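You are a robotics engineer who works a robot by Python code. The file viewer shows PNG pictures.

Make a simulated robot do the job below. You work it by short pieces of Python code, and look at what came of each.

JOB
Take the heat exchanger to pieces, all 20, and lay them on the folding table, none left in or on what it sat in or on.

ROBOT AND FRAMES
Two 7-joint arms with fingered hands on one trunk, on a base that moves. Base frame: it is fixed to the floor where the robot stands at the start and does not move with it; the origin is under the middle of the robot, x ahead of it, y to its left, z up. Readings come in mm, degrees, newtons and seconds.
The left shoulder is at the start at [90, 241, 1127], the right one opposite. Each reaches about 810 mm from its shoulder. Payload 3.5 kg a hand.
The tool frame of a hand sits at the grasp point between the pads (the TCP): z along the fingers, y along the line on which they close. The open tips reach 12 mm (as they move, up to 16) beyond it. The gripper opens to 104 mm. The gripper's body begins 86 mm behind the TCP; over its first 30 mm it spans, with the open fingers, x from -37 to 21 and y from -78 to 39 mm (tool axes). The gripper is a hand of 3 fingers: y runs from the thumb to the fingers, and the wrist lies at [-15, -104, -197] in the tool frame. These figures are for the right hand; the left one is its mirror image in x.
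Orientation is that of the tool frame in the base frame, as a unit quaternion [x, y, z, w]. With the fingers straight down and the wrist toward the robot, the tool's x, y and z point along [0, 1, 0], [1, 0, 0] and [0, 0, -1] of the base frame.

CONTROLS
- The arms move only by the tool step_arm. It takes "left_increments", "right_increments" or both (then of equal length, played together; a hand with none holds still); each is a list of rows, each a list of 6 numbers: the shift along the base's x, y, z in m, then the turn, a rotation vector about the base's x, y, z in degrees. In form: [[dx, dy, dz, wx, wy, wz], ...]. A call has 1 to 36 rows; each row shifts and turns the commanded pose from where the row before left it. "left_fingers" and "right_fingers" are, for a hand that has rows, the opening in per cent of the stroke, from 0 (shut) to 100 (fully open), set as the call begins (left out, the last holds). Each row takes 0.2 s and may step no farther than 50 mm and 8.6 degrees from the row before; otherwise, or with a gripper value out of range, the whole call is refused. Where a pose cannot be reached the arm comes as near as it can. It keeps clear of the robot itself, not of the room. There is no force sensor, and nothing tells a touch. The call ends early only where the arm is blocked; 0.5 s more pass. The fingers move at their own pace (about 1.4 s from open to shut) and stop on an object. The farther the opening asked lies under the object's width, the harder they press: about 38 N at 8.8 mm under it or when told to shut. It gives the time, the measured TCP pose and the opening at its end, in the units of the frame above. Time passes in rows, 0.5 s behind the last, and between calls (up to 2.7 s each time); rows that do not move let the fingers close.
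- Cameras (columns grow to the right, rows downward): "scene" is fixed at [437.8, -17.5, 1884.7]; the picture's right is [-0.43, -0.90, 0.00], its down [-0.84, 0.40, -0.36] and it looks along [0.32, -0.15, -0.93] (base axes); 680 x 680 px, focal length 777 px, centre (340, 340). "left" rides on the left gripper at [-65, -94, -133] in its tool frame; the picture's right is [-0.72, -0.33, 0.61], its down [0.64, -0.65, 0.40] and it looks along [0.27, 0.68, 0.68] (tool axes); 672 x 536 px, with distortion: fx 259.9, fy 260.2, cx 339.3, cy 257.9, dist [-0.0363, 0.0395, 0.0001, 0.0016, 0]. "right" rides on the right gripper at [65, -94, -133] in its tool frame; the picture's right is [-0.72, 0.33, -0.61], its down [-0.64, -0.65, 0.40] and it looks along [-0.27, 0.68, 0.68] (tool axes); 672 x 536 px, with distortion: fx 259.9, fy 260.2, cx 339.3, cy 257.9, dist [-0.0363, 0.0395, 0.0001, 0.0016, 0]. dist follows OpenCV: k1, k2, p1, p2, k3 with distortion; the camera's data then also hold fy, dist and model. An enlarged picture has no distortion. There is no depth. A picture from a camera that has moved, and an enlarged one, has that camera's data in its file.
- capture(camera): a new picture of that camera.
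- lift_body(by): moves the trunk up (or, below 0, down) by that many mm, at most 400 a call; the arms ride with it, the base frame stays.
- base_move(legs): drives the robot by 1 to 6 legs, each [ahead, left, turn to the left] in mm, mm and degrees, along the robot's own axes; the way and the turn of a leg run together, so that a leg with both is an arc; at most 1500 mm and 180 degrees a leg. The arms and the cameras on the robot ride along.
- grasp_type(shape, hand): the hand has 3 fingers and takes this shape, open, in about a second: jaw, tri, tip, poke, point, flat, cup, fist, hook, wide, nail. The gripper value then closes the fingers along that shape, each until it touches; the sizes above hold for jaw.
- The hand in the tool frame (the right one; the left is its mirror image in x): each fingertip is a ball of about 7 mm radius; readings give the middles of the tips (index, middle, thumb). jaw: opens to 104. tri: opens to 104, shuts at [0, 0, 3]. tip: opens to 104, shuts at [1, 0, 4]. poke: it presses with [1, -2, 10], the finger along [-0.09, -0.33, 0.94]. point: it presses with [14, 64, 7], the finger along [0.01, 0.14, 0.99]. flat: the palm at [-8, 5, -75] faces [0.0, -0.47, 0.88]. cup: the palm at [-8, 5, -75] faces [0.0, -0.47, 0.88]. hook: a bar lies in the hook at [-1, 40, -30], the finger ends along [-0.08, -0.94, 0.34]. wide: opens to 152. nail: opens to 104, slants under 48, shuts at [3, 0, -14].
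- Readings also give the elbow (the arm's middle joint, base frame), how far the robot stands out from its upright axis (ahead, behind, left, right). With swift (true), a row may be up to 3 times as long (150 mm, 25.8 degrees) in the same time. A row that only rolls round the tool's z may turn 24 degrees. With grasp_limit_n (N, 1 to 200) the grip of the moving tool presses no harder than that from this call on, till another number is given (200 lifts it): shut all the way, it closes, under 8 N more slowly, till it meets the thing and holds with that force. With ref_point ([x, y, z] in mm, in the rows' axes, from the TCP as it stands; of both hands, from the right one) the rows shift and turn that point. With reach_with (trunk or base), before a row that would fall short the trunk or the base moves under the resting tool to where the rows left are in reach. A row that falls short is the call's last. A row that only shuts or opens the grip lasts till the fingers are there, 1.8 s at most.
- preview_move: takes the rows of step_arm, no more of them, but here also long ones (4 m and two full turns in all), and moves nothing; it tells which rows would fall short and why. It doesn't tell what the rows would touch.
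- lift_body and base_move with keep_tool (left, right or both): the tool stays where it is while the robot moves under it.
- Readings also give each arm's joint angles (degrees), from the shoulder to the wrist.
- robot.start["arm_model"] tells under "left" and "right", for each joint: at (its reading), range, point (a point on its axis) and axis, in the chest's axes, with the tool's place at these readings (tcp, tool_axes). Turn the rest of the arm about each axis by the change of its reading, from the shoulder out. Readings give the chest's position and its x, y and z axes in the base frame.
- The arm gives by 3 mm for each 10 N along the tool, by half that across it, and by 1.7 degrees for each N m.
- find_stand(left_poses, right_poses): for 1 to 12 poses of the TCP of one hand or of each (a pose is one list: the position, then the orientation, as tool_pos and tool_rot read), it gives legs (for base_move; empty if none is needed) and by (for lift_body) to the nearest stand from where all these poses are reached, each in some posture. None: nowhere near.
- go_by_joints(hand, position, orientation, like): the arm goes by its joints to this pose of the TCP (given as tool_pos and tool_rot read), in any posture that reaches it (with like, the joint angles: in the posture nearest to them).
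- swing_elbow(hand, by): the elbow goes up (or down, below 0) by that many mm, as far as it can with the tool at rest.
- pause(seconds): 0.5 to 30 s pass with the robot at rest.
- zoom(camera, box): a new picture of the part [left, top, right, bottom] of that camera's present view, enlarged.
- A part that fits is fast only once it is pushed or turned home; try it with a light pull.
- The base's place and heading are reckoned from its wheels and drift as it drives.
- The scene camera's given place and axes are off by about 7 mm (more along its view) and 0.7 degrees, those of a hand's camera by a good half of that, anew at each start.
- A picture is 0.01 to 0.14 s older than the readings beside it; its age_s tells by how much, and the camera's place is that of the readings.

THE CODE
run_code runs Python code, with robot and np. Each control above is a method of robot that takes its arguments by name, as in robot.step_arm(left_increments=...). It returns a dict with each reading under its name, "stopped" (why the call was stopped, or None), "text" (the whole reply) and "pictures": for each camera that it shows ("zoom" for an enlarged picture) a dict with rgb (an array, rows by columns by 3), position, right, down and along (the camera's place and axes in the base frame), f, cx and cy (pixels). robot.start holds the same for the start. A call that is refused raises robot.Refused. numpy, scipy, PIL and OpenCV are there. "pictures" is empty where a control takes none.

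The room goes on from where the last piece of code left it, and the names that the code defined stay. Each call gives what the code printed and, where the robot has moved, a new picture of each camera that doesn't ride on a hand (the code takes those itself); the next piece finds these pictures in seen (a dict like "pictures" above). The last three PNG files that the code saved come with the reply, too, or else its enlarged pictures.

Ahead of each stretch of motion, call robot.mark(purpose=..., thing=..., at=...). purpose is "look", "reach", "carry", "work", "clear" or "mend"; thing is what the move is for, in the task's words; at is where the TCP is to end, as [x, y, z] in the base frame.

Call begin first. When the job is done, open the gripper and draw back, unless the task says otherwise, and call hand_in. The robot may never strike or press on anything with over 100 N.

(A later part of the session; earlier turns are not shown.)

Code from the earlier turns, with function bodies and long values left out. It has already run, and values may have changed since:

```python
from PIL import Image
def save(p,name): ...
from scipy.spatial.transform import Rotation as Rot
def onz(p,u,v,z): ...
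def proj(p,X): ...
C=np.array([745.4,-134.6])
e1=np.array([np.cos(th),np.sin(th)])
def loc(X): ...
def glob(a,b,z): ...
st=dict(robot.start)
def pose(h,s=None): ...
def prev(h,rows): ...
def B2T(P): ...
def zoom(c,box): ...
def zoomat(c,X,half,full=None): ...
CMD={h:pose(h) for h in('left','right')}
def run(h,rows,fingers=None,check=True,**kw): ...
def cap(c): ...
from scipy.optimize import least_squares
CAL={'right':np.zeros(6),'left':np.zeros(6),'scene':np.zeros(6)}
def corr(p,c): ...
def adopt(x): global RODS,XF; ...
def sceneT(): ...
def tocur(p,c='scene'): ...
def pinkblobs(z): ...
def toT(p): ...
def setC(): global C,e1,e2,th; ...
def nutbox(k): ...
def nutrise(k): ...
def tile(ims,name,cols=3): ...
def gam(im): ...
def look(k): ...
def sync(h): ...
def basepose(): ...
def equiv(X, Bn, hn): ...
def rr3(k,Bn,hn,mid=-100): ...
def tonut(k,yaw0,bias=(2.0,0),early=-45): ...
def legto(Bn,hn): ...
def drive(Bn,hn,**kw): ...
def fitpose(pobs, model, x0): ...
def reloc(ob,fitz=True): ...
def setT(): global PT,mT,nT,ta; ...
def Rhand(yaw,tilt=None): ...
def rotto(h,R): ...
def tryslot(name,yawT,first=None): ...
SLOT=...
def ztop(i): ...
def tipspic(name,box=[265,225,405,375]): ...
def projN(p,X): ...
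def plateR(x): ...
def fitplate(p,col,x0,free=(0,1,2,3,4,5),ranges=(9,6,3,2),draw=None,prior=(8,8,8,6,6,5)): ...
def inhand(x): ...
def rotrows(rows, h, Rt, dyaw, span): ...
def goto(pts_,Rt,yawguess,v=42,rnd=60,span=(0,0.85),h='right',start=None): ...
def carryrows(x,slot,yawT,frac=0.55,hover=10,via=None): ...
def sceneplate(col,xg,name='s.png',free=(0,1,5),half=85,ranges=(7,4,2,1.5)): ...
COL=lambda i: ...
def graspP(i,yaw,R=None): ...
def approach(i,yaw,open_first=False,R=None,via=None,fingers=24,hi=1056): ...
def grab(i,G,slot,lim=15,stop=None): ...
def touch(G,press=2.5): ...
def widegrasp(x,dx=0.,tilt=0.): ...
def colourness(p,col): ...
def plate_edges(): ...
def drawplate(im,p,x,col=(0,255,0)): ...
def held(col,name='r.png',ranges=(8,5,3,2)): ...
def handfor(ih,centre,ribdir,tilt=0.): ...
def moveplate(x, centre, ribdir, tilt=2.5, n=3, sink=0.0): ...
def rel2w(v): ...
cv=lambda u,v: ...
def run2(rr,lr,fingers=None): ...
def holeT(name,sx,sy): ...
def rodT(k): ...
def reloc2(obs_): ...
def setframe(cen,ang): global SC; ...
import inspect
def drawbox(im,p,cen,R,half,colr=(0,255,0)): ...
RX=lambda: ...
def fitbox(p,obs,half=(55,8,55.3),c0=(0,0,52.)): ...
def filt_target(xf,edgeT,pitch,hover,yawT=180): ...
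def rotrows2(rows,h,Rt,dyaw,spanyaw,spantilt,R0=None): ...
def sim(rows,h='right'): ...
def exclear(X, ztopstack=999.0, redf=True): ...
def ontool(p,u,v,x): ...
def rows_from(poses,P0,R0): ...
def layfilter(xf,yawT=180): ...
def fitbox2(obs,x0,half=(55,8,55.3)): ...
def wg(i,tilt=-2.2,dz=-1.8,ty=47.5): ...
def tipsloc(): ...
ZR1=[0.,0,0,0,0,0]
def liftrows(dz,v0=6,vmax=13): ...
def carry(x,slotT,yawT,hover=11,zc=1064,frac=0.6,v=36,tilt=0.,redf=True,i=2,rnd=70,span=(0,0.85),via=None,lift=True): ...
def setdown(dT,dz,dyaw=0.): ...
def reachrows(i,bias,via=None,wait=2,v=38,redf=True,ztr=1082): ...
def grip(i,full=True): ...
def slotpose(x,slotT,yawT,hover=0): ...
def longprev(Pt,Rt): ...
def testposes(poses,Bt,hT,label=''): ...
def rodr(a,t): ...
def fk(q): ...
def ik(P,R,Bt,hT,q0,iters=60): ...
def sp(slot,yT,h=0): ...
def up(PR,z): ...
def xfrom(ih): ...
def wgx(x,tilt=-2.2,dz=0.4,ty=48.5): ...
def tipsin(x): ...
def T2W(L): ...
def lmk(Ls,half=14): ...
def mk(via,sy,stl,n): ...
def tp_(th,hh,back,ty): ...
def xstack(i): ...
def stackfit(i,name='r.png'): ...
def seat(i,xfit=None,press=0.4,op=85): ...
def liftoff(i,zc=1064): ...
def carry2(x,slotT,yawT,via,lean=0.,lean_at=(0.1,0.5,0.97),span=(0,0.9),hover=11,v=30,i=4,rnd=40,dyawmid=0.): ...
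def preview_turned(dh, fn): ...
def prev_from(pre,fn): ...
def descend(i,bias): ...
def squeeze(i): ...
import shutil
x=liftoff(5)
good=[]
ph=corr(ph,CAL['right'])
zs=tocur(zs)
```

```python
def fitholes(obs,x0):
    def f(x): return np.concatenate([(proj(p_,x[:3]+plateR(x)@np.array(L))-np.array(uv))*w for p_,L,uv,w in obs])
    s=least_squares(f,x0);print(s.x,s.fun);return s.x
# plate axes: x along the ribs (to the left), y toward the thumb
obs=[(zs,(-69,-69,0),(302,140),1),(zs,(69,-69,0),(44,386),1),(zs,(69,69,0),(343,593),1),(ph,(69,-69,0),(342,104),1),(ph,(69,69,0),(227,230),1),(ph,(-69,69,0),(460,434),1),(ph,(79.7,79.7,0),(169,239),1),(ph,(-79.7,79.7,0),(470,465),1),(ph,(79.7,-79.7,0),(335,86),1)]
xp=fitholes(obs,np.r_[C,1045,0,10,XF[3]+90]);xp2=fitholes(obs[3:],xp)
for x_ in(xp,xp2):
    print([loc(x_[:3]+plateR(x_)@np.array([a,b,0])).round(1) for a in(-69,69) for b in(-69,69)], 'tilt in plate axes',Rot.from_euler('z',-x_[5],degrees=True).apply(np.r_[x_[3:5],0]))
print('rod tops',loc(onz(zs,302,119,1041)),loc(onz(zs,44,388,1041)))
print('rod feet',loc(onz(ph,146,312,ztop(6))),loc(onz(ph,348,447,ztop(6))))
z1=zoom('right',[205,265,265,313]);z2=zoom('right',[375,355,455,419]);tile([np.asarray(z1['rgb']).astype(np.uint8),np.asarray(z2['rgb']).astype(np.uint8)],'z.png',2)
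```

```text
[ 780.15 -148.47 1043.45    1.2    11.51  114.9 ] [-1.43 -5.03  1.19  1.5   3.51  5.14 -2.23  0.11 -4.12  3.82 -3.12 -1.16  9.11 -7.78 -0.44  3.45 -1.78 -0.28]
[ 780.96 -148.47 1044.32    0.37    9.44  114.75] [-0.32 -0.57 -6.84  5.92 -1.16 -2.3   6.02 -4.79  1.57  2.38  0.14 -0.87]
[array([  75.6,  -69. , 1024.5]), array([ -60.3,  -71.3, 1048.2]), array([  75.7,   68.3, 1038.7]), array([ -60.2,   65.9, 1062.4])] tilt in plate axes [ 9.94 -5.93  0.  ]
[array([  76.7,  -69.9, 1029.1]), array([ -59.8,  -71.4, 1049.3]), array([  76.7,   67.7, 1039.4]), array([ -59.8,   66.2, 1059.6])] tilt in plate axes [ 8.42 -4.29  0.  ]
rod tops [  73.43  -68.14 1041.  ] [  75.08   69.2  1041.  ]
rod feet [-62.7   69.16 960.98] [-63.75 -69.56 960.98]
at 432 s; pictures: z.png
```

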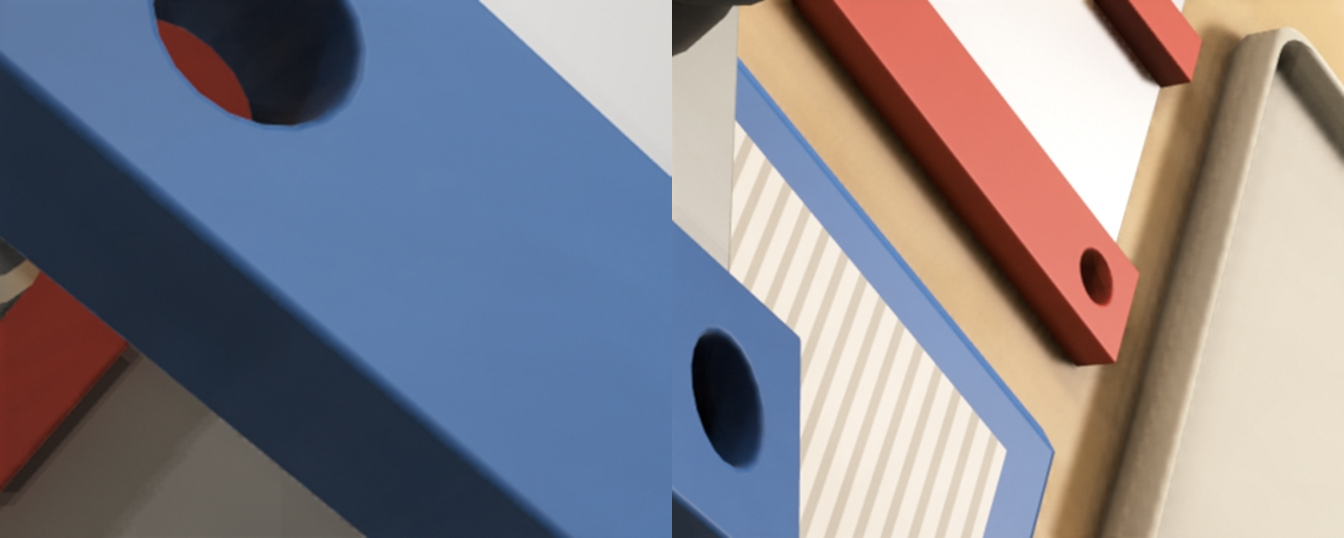

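```python
obs2=[obs[0],obs[1],obs[2],obs[3],obs[4],obs[5],obs[7],obs[8],(ph,(79.7,79.7,-9.5),(169,239),1),(ph,(79.7,58.3,0),(217,193),1)]
xq=fitholes(obs2,xp2);xq2=fitholes(obs2[3:],xq)
im=np.asarray(ph['rgb']).astype(np.uint8).copy()
r_=fitplate(ph,'blue',xq2,ranges=(3,2,1.5),draw=im,prior=(2,2,2,2,2,2));print(r_);Image.fromarray(im).resize((1008,807),Image.LANCZOS).save('r.png')
for x_ in(xq,xq2,r_[0]):
    print([loc(x_[:3]+plateR(x_)@np.array([a,b,0])).round(1) for a in(-69,69) for b in(-69,69)], 'tilt in plate axes',Rot.from_euler('z',-x_[5],degrees=True).apply(np.r_[x_[3:5],0]))
Ls=[np.r_[B2T(glob(-63.5,69,0)),ztop(6)],np.r_[B2T(glob(-63.5,-69,0)),ztop(6)],np.r_[B2T(glob(74.5,69,0)),1041]]
zs_=lmk(Ls,half=14)
```

```text
[ 780.56 -148.37 1043.55    1.46   12.8   114.69] [-0.63 -2.29  0.6   0.28  1.08  0.98 -1.78  0.32  0.19 -0.59 -2.4  -1.89  0.37  2.76 -1.32  0.05 -0.51 -0.18  2.53 -1.06]
[ 781.25 -148.43 1043.91    1.08   11.75  114.5 ] [-0.26  0.13 -0.76 -0.07 -1.5  -2.61  1.24  2.08  0.25 -0.06 -0.79  0.53  1.84 -0.19]
(array([ 780.37, -148.51, 1044.03,    1.18,   12.33,  114.52]), 108, 122)
[array([  75.4,  -69. , 1022.4]), array([ -60.1,  -71.2, 1048.7]), array([  76.3,   68. , 1038.4]), array([ -59.2,   65.9, 1064.7])] tilt in plate axes [11.02 -6.67  0.  ]
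[array([  76.1,  -69.8, 1024.7]), array([ -59.7,  -71.3, 1049.2]), array([  77.2,   67.4, 1038.7]), array([ -58.6,   66. , 1063.2])] tilt in plate axes [10.24 -5.85  0.  ]
[array([  75.1,  -69.4, 1023.8]), array([ -60.5,  -71. , 1049.5]), array([  76.3,   67.8, 1038.6]), array([ -59.3,   66.2, 1064.3])] tilt in plate axes [10.73 -6.19  0.  ]
[129.62  28.7  960.98] [333.87 264.7 ]
[ 167.71 -103.94  960.98] [334.18 273.77]
[ 262.26   66.78 1041.  ] [333.42 268.31]
at 432 s; pictures: r.png, z.png
```

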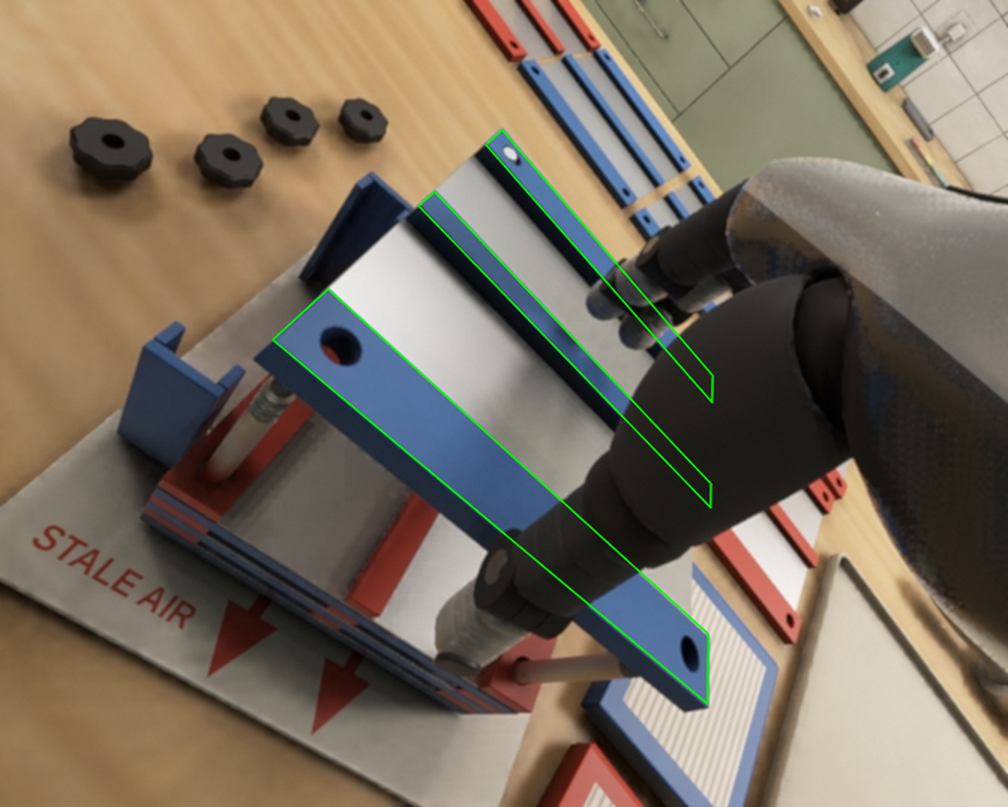

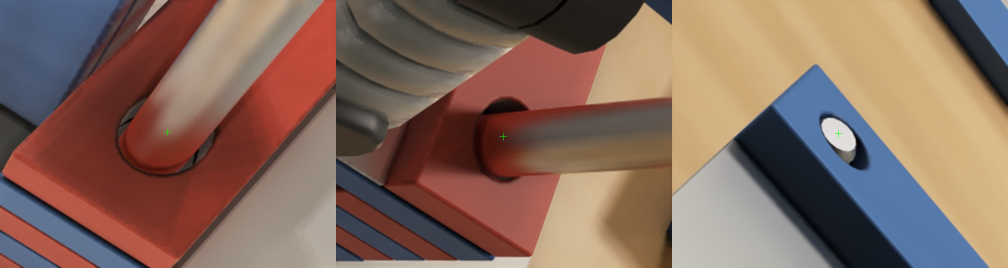

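```python
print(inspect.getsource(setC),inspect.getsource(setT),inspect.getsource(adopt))
xp=r_[0].copy();C=C+5.5*e1
G,Rg,yw=wgx(xp,tilt=-2.2,dz=1.0,ty=48.);print(loc(G))
nrm=plateR(xp)[:,2];P,R=pose('right')
rows=rows_from([(P+(G+5*nrm-P)*f_,Rot.from_rotvec(Rot.from_matrix(Rg@R.T).as_rotvec()*f_).as_matrix()@R) for f_ in(0.35,0.75,1)],P,R)
for P_,R_ in sim(rows): print([(plateR(xp).T@(P_+(P-CMD['right'][0])+R_@np.array(t_)-xp[:3])).round(1) for t_ in[(6,53,4),(-11,53,4),(0,-53,3)]])
robot.mark(purpose='mend',thing='plate 6: grip it as it lies',at=[float(a) for a in G])
run('right',rows,fingers=88);print(tipsin(xp))
def relfit(x0,col,prior=(2,2,2,2,2,2)):
    p=corr(zoom('right',[130,115,470,470]),CAL['right']);im=np.asarray(p['rgb']).astype(np.uint8).copy()
    r_=fitplate(p,col,x0,ranges=(3,2,1.5),draw=im,prior=prior);Image.fromarray(im).save('r.png');print('fit',r_[0]-x0,r_[1:]);return r_[0]
xp1=relfit(xp,'blue');print(tipsin(xp1));save(zoom('right',[300,235,370,291]),'z.png')
```

```text
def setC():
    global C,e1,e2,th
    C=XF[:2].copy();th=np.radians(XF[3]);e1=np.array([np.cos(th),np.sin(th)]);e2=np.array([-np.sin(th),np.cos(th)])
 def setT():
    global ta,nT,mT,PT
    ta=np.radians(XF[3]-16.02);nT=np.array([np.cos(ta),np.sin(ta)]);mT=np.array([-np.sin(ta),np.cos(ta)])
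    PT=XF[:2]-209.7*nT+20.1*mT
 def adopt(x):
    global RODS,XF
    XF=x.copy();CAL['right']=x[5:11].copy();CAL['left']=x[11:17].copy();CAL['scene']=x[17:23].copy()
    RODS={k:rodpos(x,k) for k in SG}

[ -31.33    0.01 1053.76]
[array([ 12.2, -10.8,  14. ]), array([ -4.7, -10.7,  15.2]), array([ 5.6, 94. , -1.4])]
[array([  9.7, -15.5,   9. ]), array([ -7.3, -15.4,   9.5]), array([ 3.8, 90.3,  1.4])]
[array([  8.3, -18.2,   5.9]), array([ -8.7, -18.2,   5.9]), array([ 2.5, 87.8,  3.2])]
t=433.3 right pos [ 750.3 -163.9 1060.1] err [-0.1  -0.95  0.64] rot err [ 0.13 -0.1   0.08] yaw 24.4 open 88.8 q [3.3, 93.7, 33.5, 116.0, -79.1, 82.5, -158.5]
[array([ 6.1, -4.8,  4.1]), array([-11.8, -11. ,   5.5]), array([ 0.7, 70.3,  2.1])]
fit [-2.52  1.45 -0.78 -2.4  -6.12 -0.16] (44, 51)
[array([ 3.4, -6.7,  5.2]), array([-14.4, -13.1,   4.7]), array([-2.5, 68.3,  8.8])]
at 433 s; pictures: scene, r.png, z.png
```

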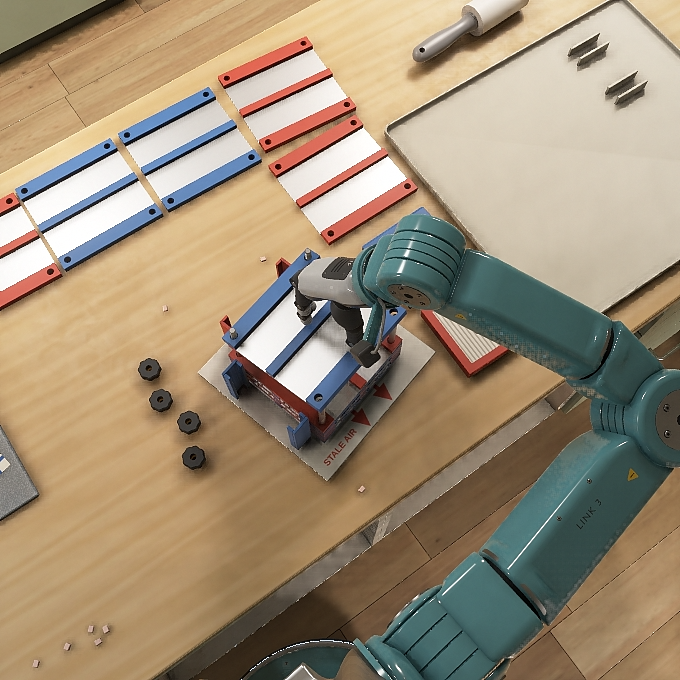

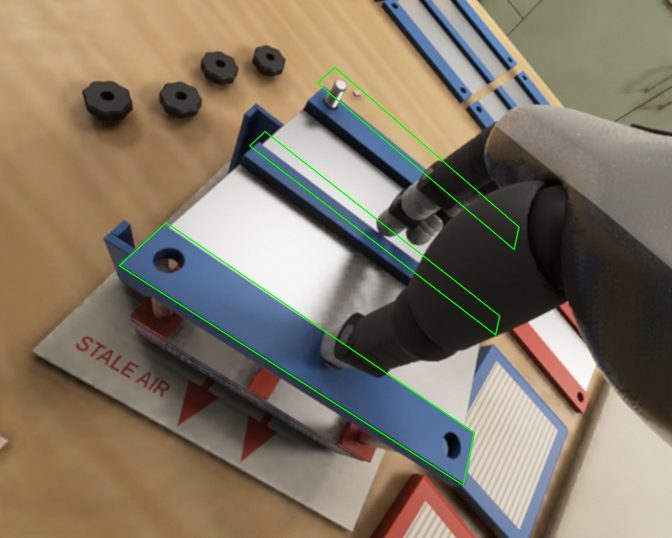

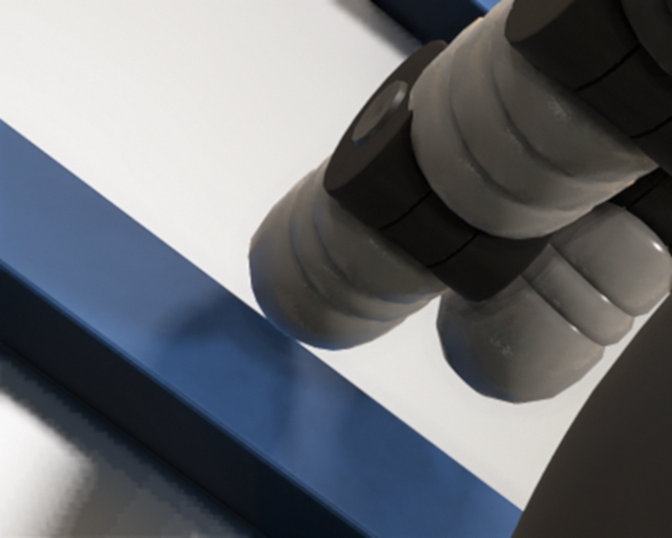

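```python
ph=zoom('right',[130,115,470,470]);save(ph,'r.png');ph=corr(ph,CAL['right'])
zs=zoomat('scene',np.r_[C,1020],100);save(zs,'s.png');zs=tocur(zs)
print(st['right_fingertips'])
```

```text
[[6.2, 40.7, 7.0], [-11.6, 47.0, 5.8], [0.8, -34.4, 6.2]]
at 433 s; pictures: r.png, s.png
```

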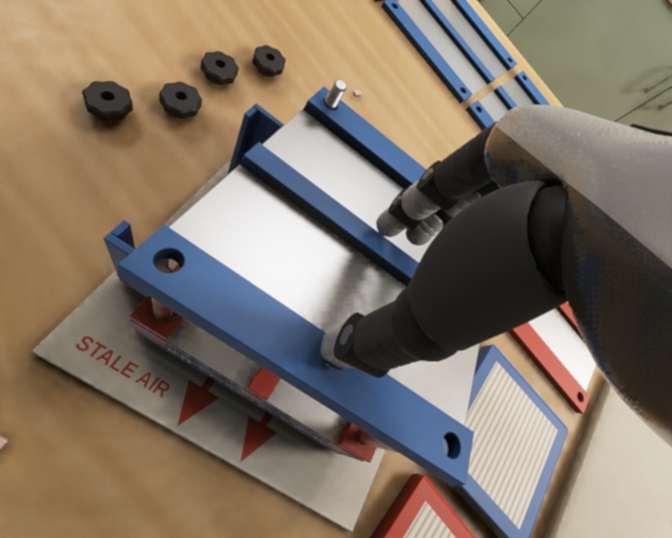

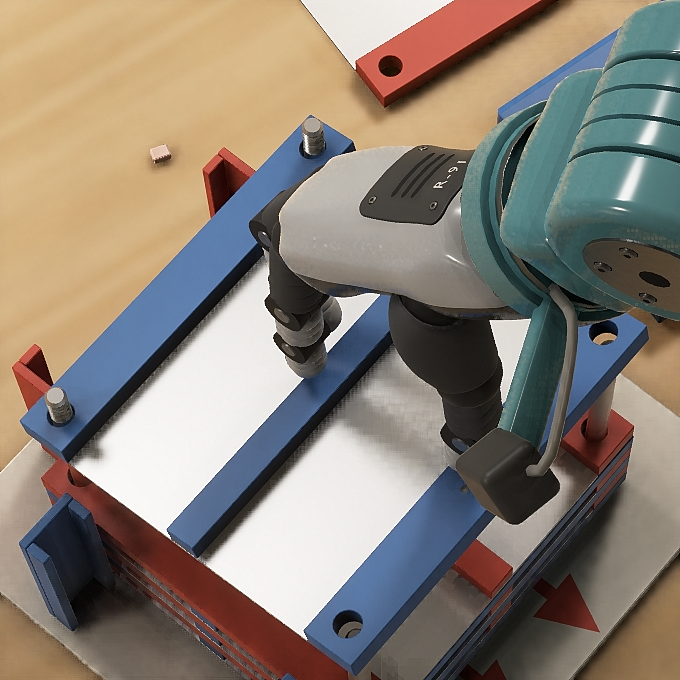

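```python
obs=[(zs,(-69,-69,0),(312,148),1),(zs,(69,-69,0),(57,415),1),(zs,(69,69,0),(347,624),1),(zs,(-69,69,0),(603,333),1),(ph,(69,-69,0),(331,104),1),(ph,(69,69,0),(169,260),1),(ph,(-69,69,0),(451,444),1),(ph,(79.7,-79.7,0),(322,87),1),(ph,(79.7,58.3,0),(166,225),1)]
xq=fitholes(obs,xp)
im=np.asarray(ph['rgb']).astype(np.uint8).copy()
r_=fitplate(ph,'blue',xq,ranges=(3,2,1.5),draw=im,prior=(2,2,2,2,2,2));print(r_);Image.fromarray(im).resize((1008,807),Image.LANCZOS).save('r.png')
for x_ in(xq,r_[0]):
    print([loc(x_[:3]+plateR(x_)@np.array([a,b,0])).round(1) for a in(-69,69) for b in(-69,69)], 'tilt in plate axes',Rot.from_euler('z',-x_[5],degrees=True).apply(np.r_[x_[3:5],0]),tipsin(x_))
```

```text
[ 778.43 -146.28 1035.38   -5.02   10.12  114.2 ] [-0.16 -0.31  3.38  1.92  2.41  3.93  1.52  0.63 -0.2  -0.7   2.64 -1.81  0.31 -3.12  2.41 -1.6   1.06 -2.27]
(array([ 777.14, -146.71, 1035.43,   -5.44,   10.04,  113.98]), 95, 114)
[array([  69. ,  -68.1, 1022.4]), array([ -66.3,  -67.5, 1049.4]), array([  69.4,   69.9, 1021.4]), array([ -65.9,   70.5, 1048.4])] tilt in plate axes [11.29  0.43  0.  ] [array([ 2.7, -3.8, 13.5]), array([-15. , -10.3,  12.9]), array([-3.6, 71.2, 10.1])]
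[array([  67.4,  -68.3, 1022.9]), array([ -67.9,  -67. , 1050.1]), array([  68.2,   69.7, 1020.8]), array([ -67. ,   70.9, 1048. ])] tilt in plate axes [11.38  0.89  0.  ] [array([ 2.5, -5.1, 13.7]), array([-15.2, -11.7,  13. ]), array([-4.1, 69.8, 10.1])]
at 433 s; pictures: r.png
```

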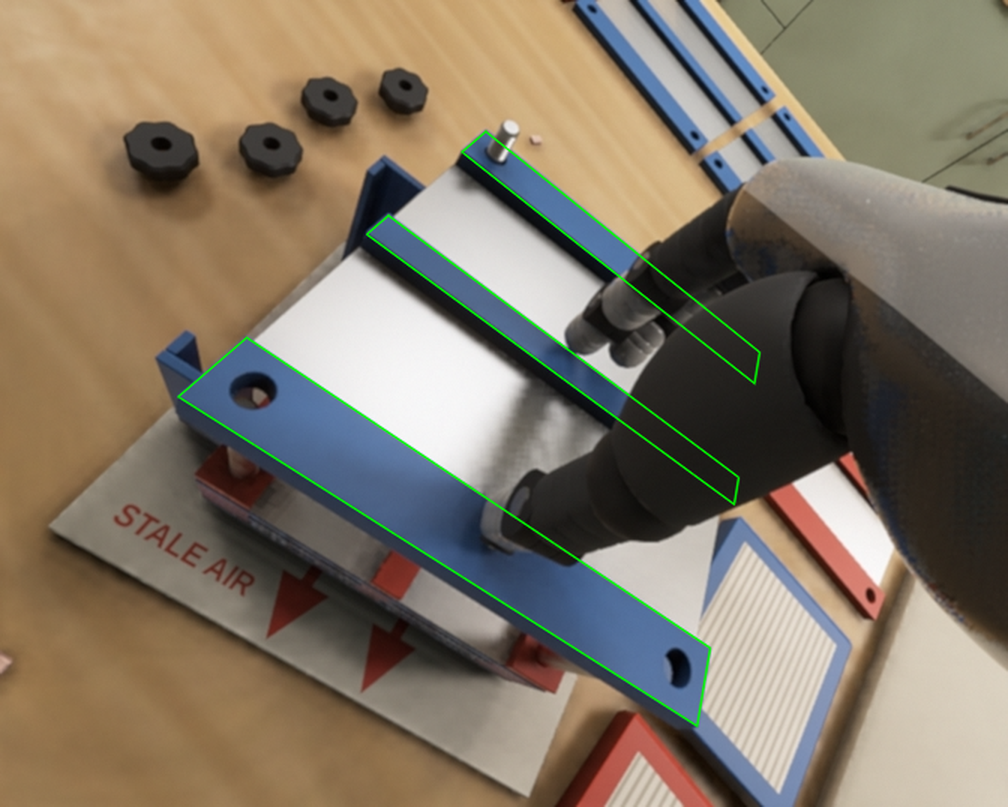

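```python
xp=(xq+r_[0])/2
G,Rg,yw=wgx(xp,tilt=-2.2,dz=1.3,ty=48.5);nrm=plateR(xp)[:,2];P,R=pose('right');print(G-P)
def interp(P,R,P1,R1,fs): return [(P+(P1-P)*f_,Rot.from_rotvec(Rot.from_matrix(R1@R.T).as_rotvec()*f_).as_matrix()@R) for f_ in fs]
ps_=interp(P,R,G+16*nrm,Rg,(0.4,0.8,1))+[(G+10*nrm,Rg),(G+4*nrm,Rg)]
rows=rows_from(ps_,P,R)
for P_,R_ in ps_: print([(plateR(xp).T@(P_+R_@np.array(t_)-xp[:3])).round(1) for t_ in[(6,55,4),(-11,55,4),(0,-55,3)]])
run('right',rows,fingers=93);print(tipsin(xp),st['right_fingertips'])
xp1=relfit(xp,'blue');print(tipsin(xp1));save(zoom('right',[300,235,370,291]),'z.png')
```

```text
[ -4.63   5.75 -14.49]
[array([  4.7, -19. ,  17.3]), array([-12.2, -19.2,  16.1]), array([-2.2, 90.8, 13. ])]
[array([  7.2, -19.5,  17.4]), array([ -9.8, -19.5,  17. ]), array([ 0.9, 90.4, 13.8])]
[array([  8.4, -19.7,  17.4]), array([ -8.6, -19.7,  17.4]), array([ 2.4, 90.3, 14.2])]
[array([  8.4, -19.7,  11.4]), array([ -8.6, -19.7,  11.4]), array([ 2.4, 90.3,  8.2])]
[array([  8.4, -19.7,   5.4]), array([ -8.6, -19.7,   5.4]), array([ 2.4, 90.3,  2.2])]
t=434.7 right pos [ 746.2 -155.4 1049.8] err [-0.27  1.43  0.91] rot err [-0.14 -0.27  0.01] yaw 24.7 open 96.6 q [2.7, 96.5, 32.2, 121.8, -84.5, 81.6, -154.3]
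[array([ 11.1, -20.2,   5.8]), array([ -6.4, -20.8,   6.6]), array([ 4.6, 90.5,  2.7])] [[6.6, 54.7, 4.1], [-10.9, 55.4, 3.4], [-0.2, -56.0, 2.9]]
fit [ 0.31 -0.66  0.06 -0.33 -0.03 -0.19] (90, 109)
[array([ 11.9, -20.1,   5.9]), array([ -5.6, -20.8,   6.6]), array([ 4.9, 90.5,  2.5])]
at 435 s; pictures: scene, r.png, z.png
```

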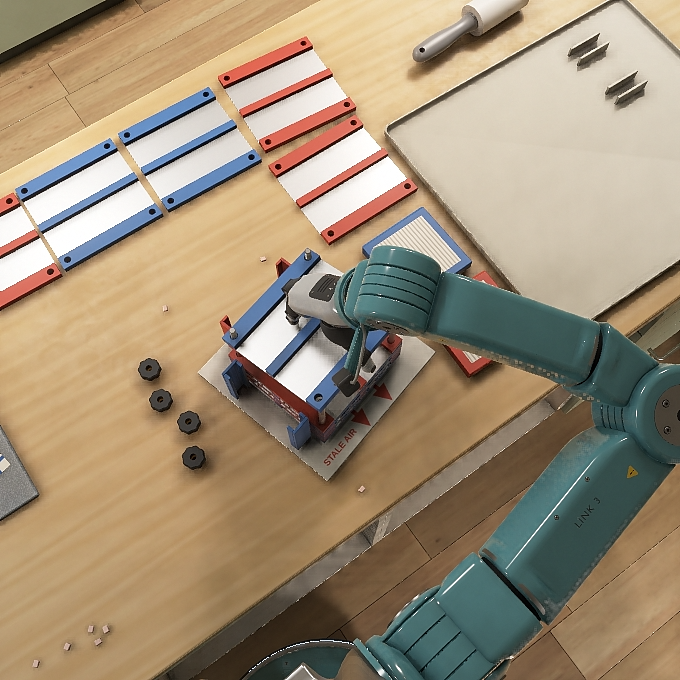

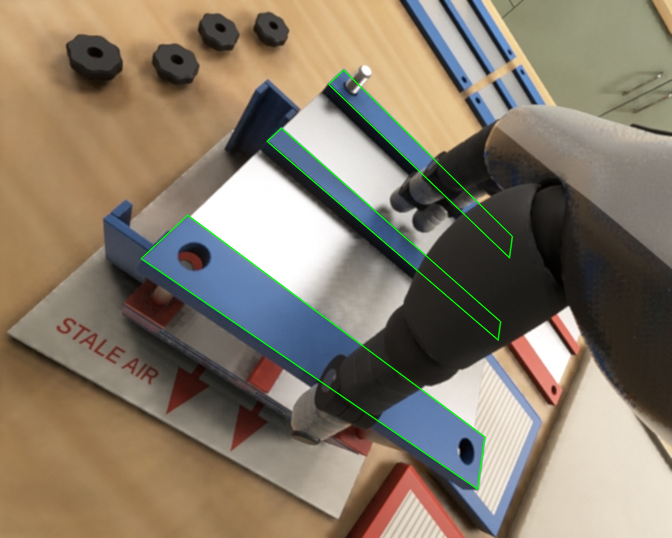

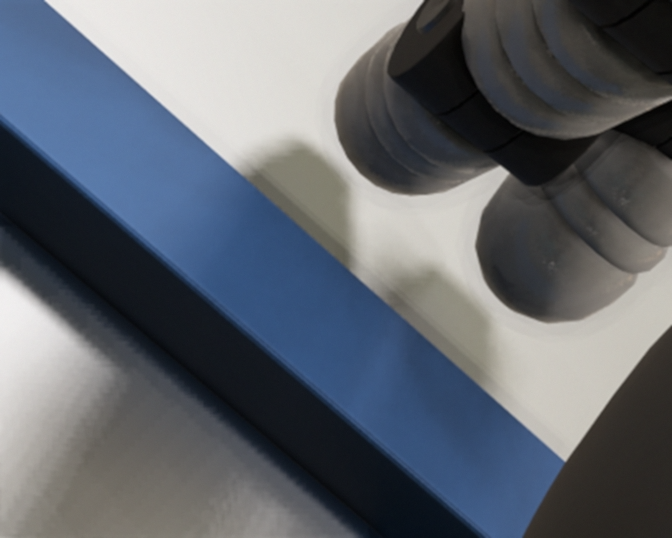

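```python
def seat2(xk,level=1.3,roll=0.):
    Rp=plateR(xk);P,R=pose('right')
    nom=np.array([Rp.T@(P+R@np.array(t_)-xk[:3]) for t_ in[(6.2,55,4.0),(-10.9,55,4.0),(0,-55.3,2.8)]])
    tl=np.array(tipsin(xk));db=36.75-((tl[0,1]+tl[1,1])/2+tl[2,1])/2;da=-(nom[0,0]+nom[1,0])/2
    dz=level-nom[:2,2].mean();d=Rp@np.array([da*0.8,db*0.8,0])/1000;n_=Rp[:,2]*dz/2000;rv=-Rp[:,1]*roll
    print('seat',da,db,dz)
    run('right',[[*map(float,d+n_),*map(float,rv)],[*map(float,n_),0,0,0]])
    P,R=pose('right');lv=[(Rp.T@(P+R@np.array(t_)-xk[:3]))[2] for t_ in[(6.2,55,4.0),(-10.9,55,4.0)]]
    print(tipsin(xk),'level',np.round(lv,1));return np.mean(lv)
xk=(xp+xp1)/2
lv=seat2(xk,1.2,roll=1.5)
save(zoom('right',[300,235,370,291]),'z0.png')
```

```text
seat -2.526415523839574 1.7250000000000014 -4.765301027368875
t=435.4 right pos [ 744.8 -158.7 1044.3] err [-0.43  0.97 -0.22] rot err [ 0.03  0.02 -0.25] yaw 24.4 open 96.6 q [3.1, 94.3, 32.0, 121.5, -84.6, 82.4, -154.6]
[array([  9. , -18.7,  -0.1]), array([ -8.5, -18.5,  -0.4]), array([ 2.7, 92. , -3.2])] level [-0.  -0.5]
at 435 s; pictures: scene, z0.png
```

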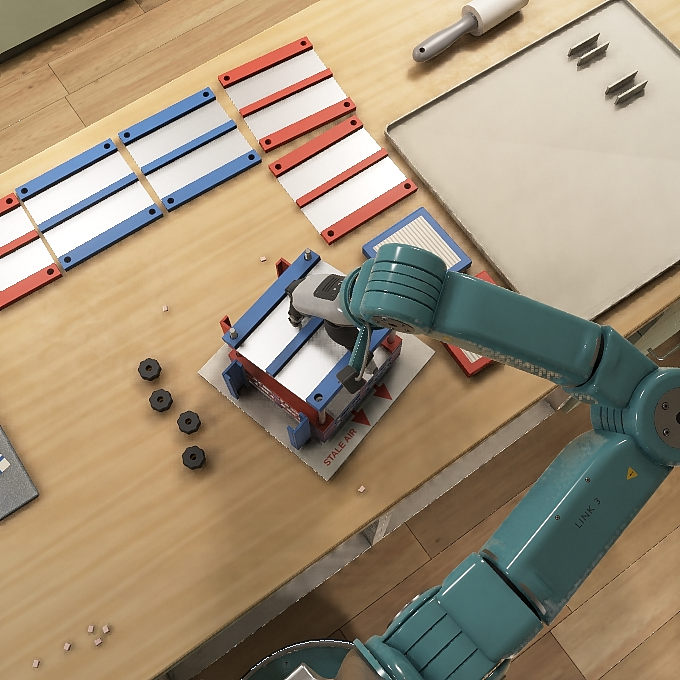

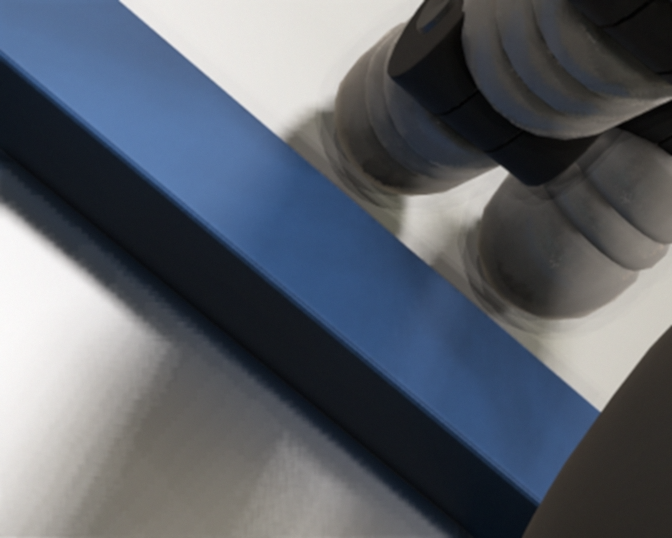

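```python
def level(xk):
    P,R=pose('right');Rp=plateR(xk);return np.mean([(Rp.T@(P+R@np.array(t_)-xk[:3]))[2] for t_ in[(6.2,55,4.0),(-10.9,55,4.0)]])
n_=plateR(xk)[:,2]*1.9/1000
run('right',[[*map(float,n_),0,0,0]]);print('level',level(xk))
save(zoom('right',[300,235,370,291]),'z0.png')
if 0.6<level(xk)<1.9:
    run('right',[ZR1]*3,fingers=0,grasp_limit_n=20);print(tipsin(xk),level(xk),st['right_fingertips'])
    save(zoom('right',[300,235,370,291]),'z.png');xp1=relfit(xk,'blue')
```

```text
t=435.9 right pos [ 745.1 -159.1 1044.9] err [-0.46  0.4  -1.48] rot err [-0.09  0.24 -0.09] yaw 24.4 open 96.6 q [3.1, 94.6, 32.0, 121.4, -84.2, 82.5, -154.6]
level 0.11536554377177996
at 436 s; pictures: scene, z0.png
```

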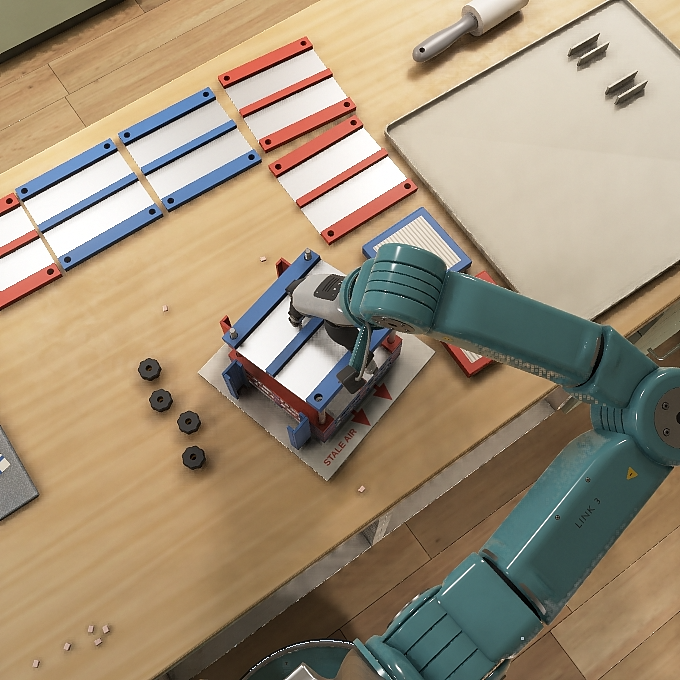

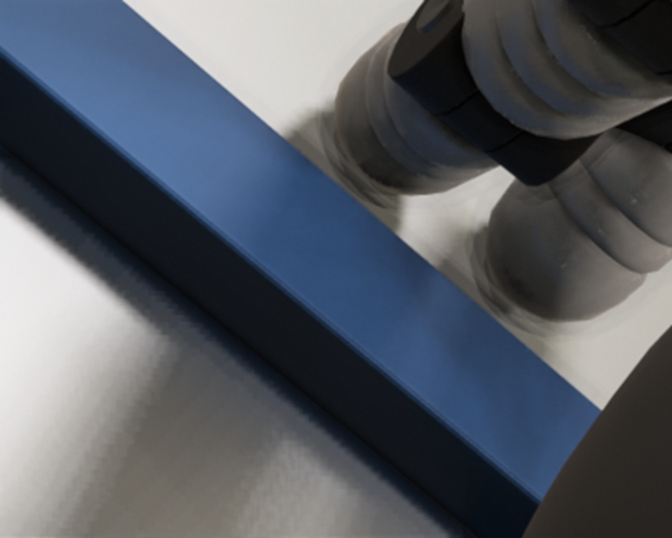

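```python
n_=plateR(xk)[:,2]*1.2/1000
run('right',[[*map(float,n_),0,0,0]]);print('level',level(xk))
save(zoom('right',[300,235,370,291]),'z0.png')
if 0.7<level(xk)<1.9:
    run('right',[ZR1]*3,fingers=0,grasp_limit_n=20);print(tipsin(xk),level(xk),st['right_fingertips'])
    save(zoom('right',[300,235,370,291]),'z.png');xp1=relfit(xk,'blue')
```

```text
t=436.4 right pos [ 745.4 -160.  1048.7] err [-0.37 -0.62  1.14] rot err [-0.09  0.24 -0.09] yaw 24.4 open 96.7 q [3.1, 95.1, 32.1, 120.9, -83.8, 82.4, -154.8]
level 3.808337614796876
at 436 s; pictures: scene, z0.png
```

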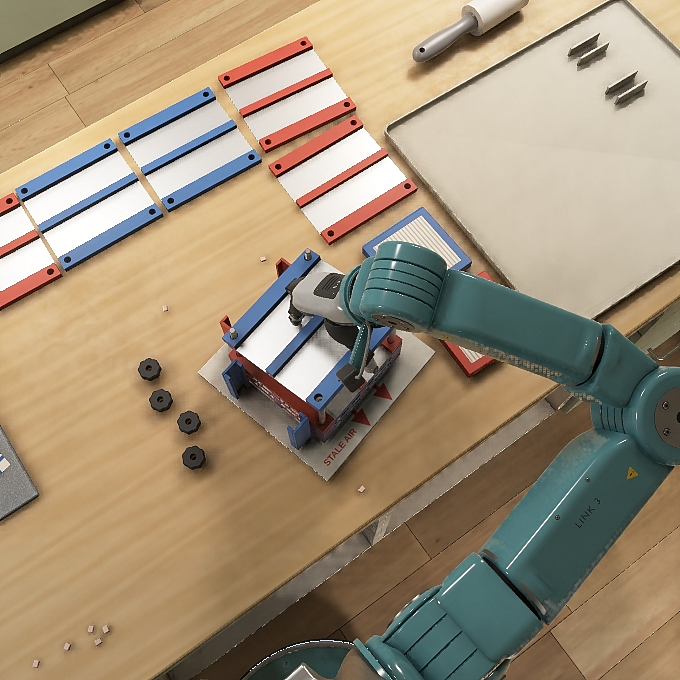

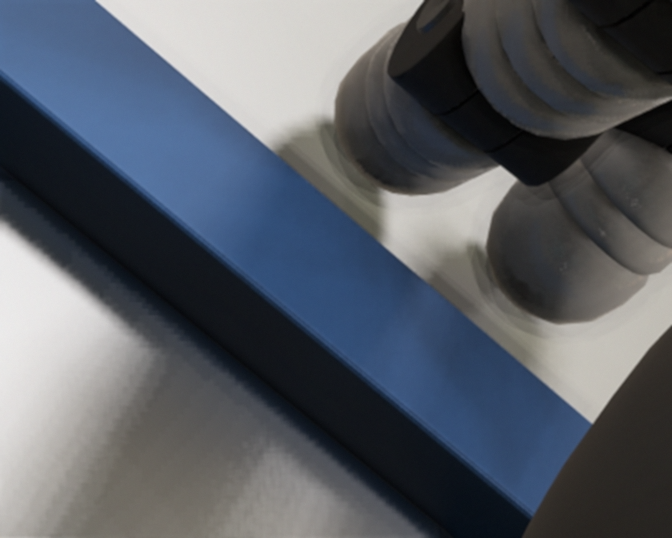

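```python
run('right',[ZR1]*3,fingers=0,grasp_limit_n=20);print(tipsin(xk),level(xk),st['right_fingertips'])
save(zoom('right',[300,235,370,291]),'z.png');xp1=relfit(xk,'blue')
```

```text
t=438.0 right pos [ 745.7 -158.9 1049.8] err [-0.07  0.48  2.24] rot err [ 0.08 -0.13 -0.09] yaw 24.4 open 82.8 q [3.3, 94.7, 32.2, 121.1, -84.0, 82.5, -154.8]
[array([ 8.2, -9.7,  4.2]), array([ -8.9, -10.6,   4.6]), array([ 1.6, 85. ,  2.4])] 5.4377129841552545 [[6.3, 46.1, 5.1], [-10.8, 47.0, 4.3], [-0.5, -48.6, 3.0]]
fit [ 0.4   0.51 -1.13  0.11  0.    0.02] (92, 106)
at 438 s; pictures: scene, z.png, r.png
```

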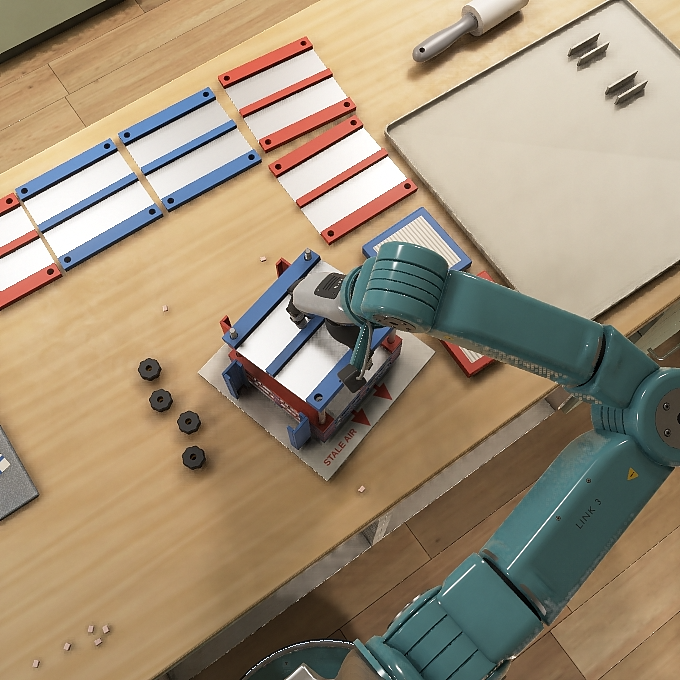

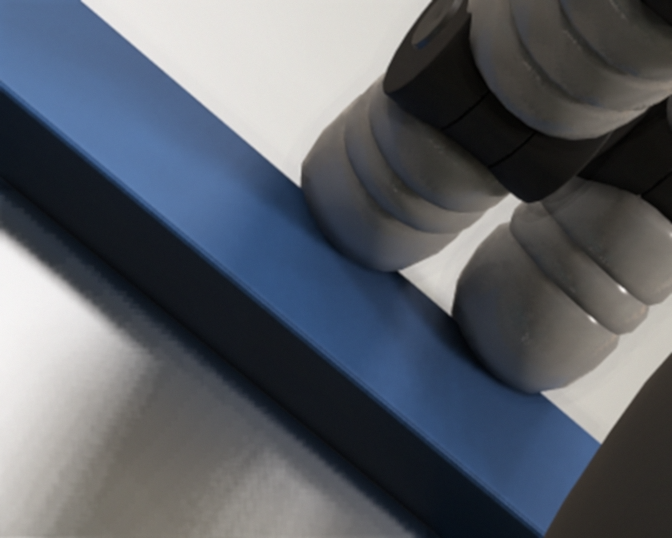

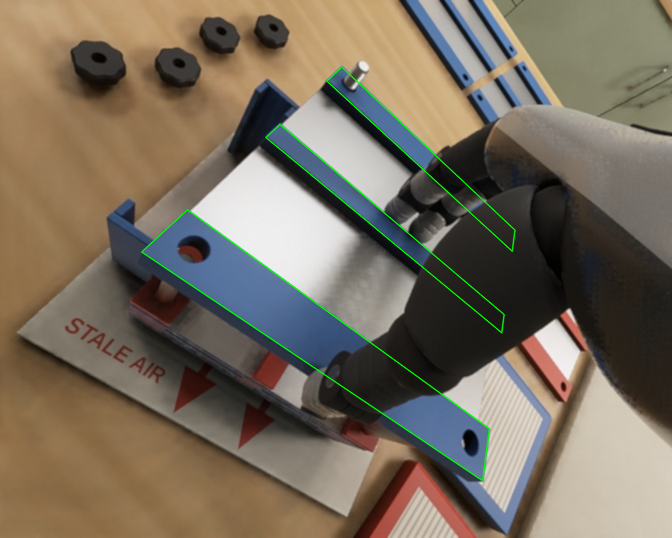

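```python
n_=-plateR(xk)[:,2]/1000
run('right',[ZR1,[*map(float,n_*2),0,0,0],[*map(float,n_*2),0,0,0],[*map(float,n_*1.5),0,0,0]],grasp_limit_n=3);print(tipsin(xk),level(xk),st['right_fingertips'])
save(zoom('right',[300,235,370,291]),'z0.png');xp1=relfit(xk,'blue')
```

```text
t=439.3 right pos [ 746.  -159.5 1045.5] err [1.19 0.4  3.33] rot err [-0.03 -0.07 -0.24] yaw 24.4 open 81.9 q [3.2, 94.3, 31.9, 121.4, -84.6, 82.4, -154.7]
[array([  7.7, -12.8,   0.4]), array([-10.3, -11.8,   0.2]), array([ 1.8, 85.5, -1.8])] 1.1228108858068022 [[6.5, 48.3, 4.7], [-11.5, 47.4, 4.4], [0.1, -50.0, 3.0]]
fit [ 1.12  0.45 -0.39  0.15  0.09 -0.15] (94, 104)
at 439 s; pictures: scene, z0.png, r.png
```

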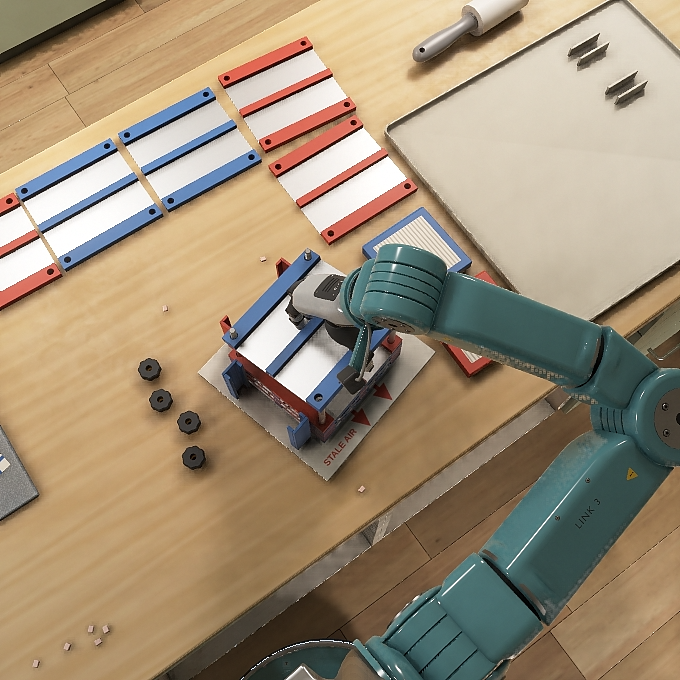

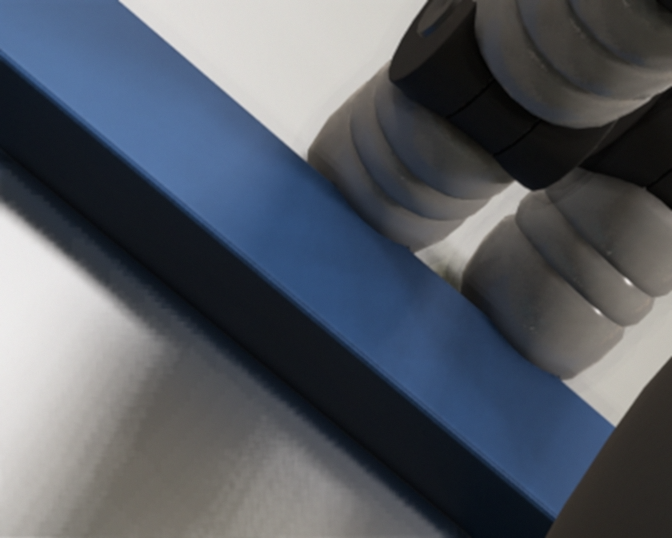

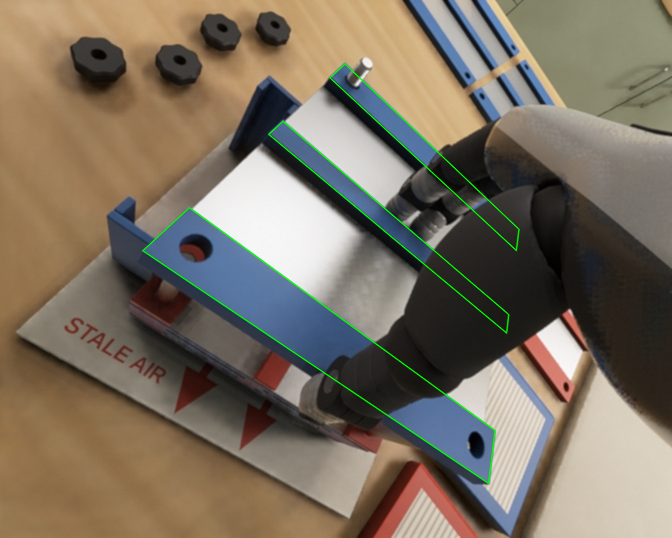

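```python
run('right',[[*map(float,n_*0.6),0,0,0],ZR1,ZR1],grasp_limit_n=20);print(tipsin(xk),level(xk),st['right_fingertips'])
save(zoom('right',[300,235,370,291]),'z0.png');xp1=relfit(xk,'blue')
```

```text
t=440.1 right pos [ 745.9 -159.9 1045.5] err [1.2  0.05 3.92] rot err [ 0.06 -0.14 -0.25] yaw 24.4 open 82.2 q [3.3, 94.1, 31.9, 121.5, -84.8, 82.5, -154.7]
[array([  6.1, -10.6,  -0.3]), array([ -9.8, -11.4,   0.6]), array([ 1.2, 85.1, -1.4])] 1.1575593837765086 [[5.2, 46.3, 5.3], [-10.7, 47.2, 4.0], [-0.1, -49.3, 2.5]]
fit [ 1.07  0.4  -0.25  0.17  0.13 -0.17] (96, 106)
at 440 s; pictures: scene, z0.png, r.png
```

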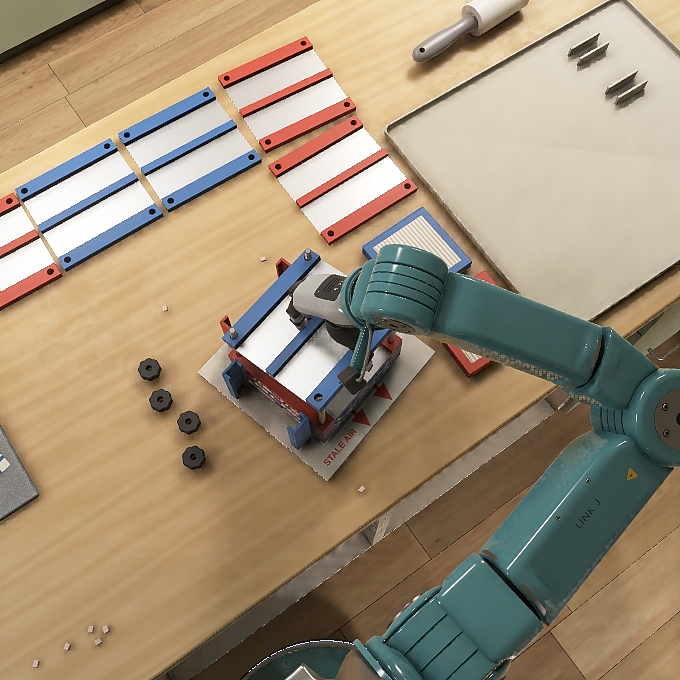

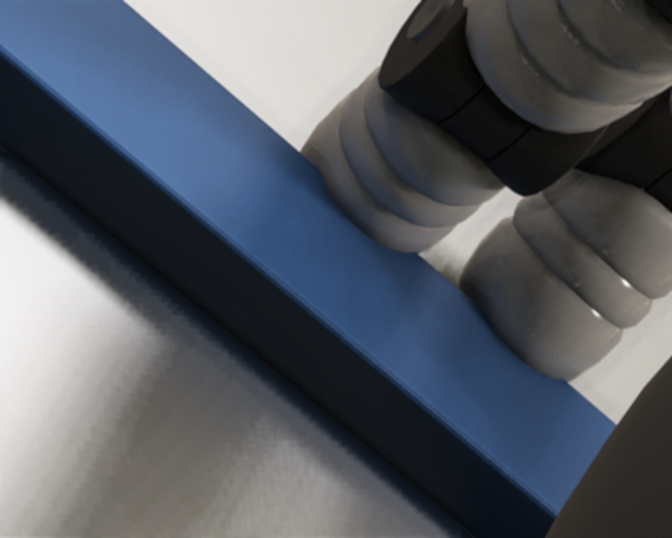

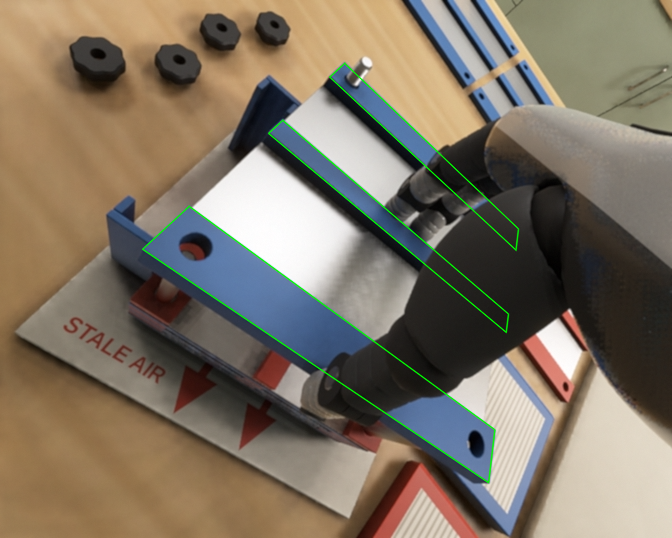

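```python
P,R=pose('right');xh=xp1.copy();ih=inhand(xh);Fl=np.array([0,-69,-4.7]);F0=xh[:3]+plateR(xh)@Fl
ps_=[]
for th_,dz in[(10.8,1.5),(9.5,5),(7.2,11),(4.5,18),(2,25),(0.5,32),(0,39),(0,44)]:
    x_=xh.copy();x_[3:5]*=th_/np.hypot(*xh[3:5]);Rp=plateR(x_);cen=F0+[0,0,dz]-Rp@Fl;R_=Rp@ih[1].T
    ps_.append((cen-R_@ih[0],R_))
rows=rows_from(ps_,P,R);rows[0][2]+=0.003
print(np.round(np.array(rows)*[1000,1000,1000,1,1,1],1))
robot.mark(purpose='work',thing='plate 6: lift it off the rods',at=[float(a) for a in ps_[-1][0]])
run('right',rows);print(st['right_fingertips'])
save(zoom('right',[300,235,370,291]),'z.png');x=held('blue')
BIAS=pose('right')[0]-CMD['right'][0]
good=[]
for lean in(0,4):
    rows,cl,Pt=carry2(x,SLOT['B1'],-90,[(432,-30,1074+lean),(440,-41,950)],lean=lean,span=(0.0,0.85),lean_at=(0.1,0.55,0.97),rnd=[60,20],v=34,i=5)
    txt=prev('right',rows);print(lean,cl,txt[:200].split('\n')[0])
    if 'every row' in txt: good.append(rows)
```

```text
[[-0.3 -0.1  3.3  0.3 -0.6 -0. ]
 [-0.5 -0.3  1.2  0.6 -1.2  0. ]
 [-0.8 -0.4  1.8  1.  -2.   0. ]
 [-0.8 -0.4  2.1  1.2 -2.4  0. ]
 [-0.5 -0.3  2.4  1.1 -2.2 -0. ]
 [-0.2 -0.1  4.2  0.7 -1.3  0. ]
 [-0.1 -0.   6.1  0.2 -0.4 -0. ]
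 [ 0.   0.   5.   0.   0.   0. ]]
t=442.0 right pos [ 742.1 -159.4 1069.1] err [0.64 2.21 1.38] rot err [-0.19  0.   -0.13] yaw 24.4 open 82.7 q [9.0, 81.7, 37.9, 127.3, -90.9, 87.7, -154.8]
[[6.9, 47.3, 4.9], [-10.7, 47.2, 4.0], [-0.1, -49.3, 2.5]]
plate [ 776.89 -147.2  1063.35    1.14    1.21  114.26] inl (91, 105) in tool [-3.03 36.52  7.02] tilt(tool) [0.65 1.53] dyaw 0.5 open 82.7
0 [11. 13. 15. 16. 17. 18. 19. 30. 48. 45. 32. 27. 24. 19.  7.] right hand would fall short: row 13 (row 13: the arm is stretched; short by 7.0 mm and 2.0 degrees; the last pose is in reach with the trunk moved by -150.0 mm; with reach_with the robot looks for a p
4 [12. 14. 17. 18. 19. 19. 19. 31. 50. 44. 32. 27. 24. 18.  7.] right hand would fall short: row 14 (row 14: the arm is stretched; short by 18.0 mm and 1.0 degrees; the last pose is in reach with the trunk moved by -150.0 mm; with reach_with the robot looks for a
at 442 s; pictures: scene, z.png, r.png
```

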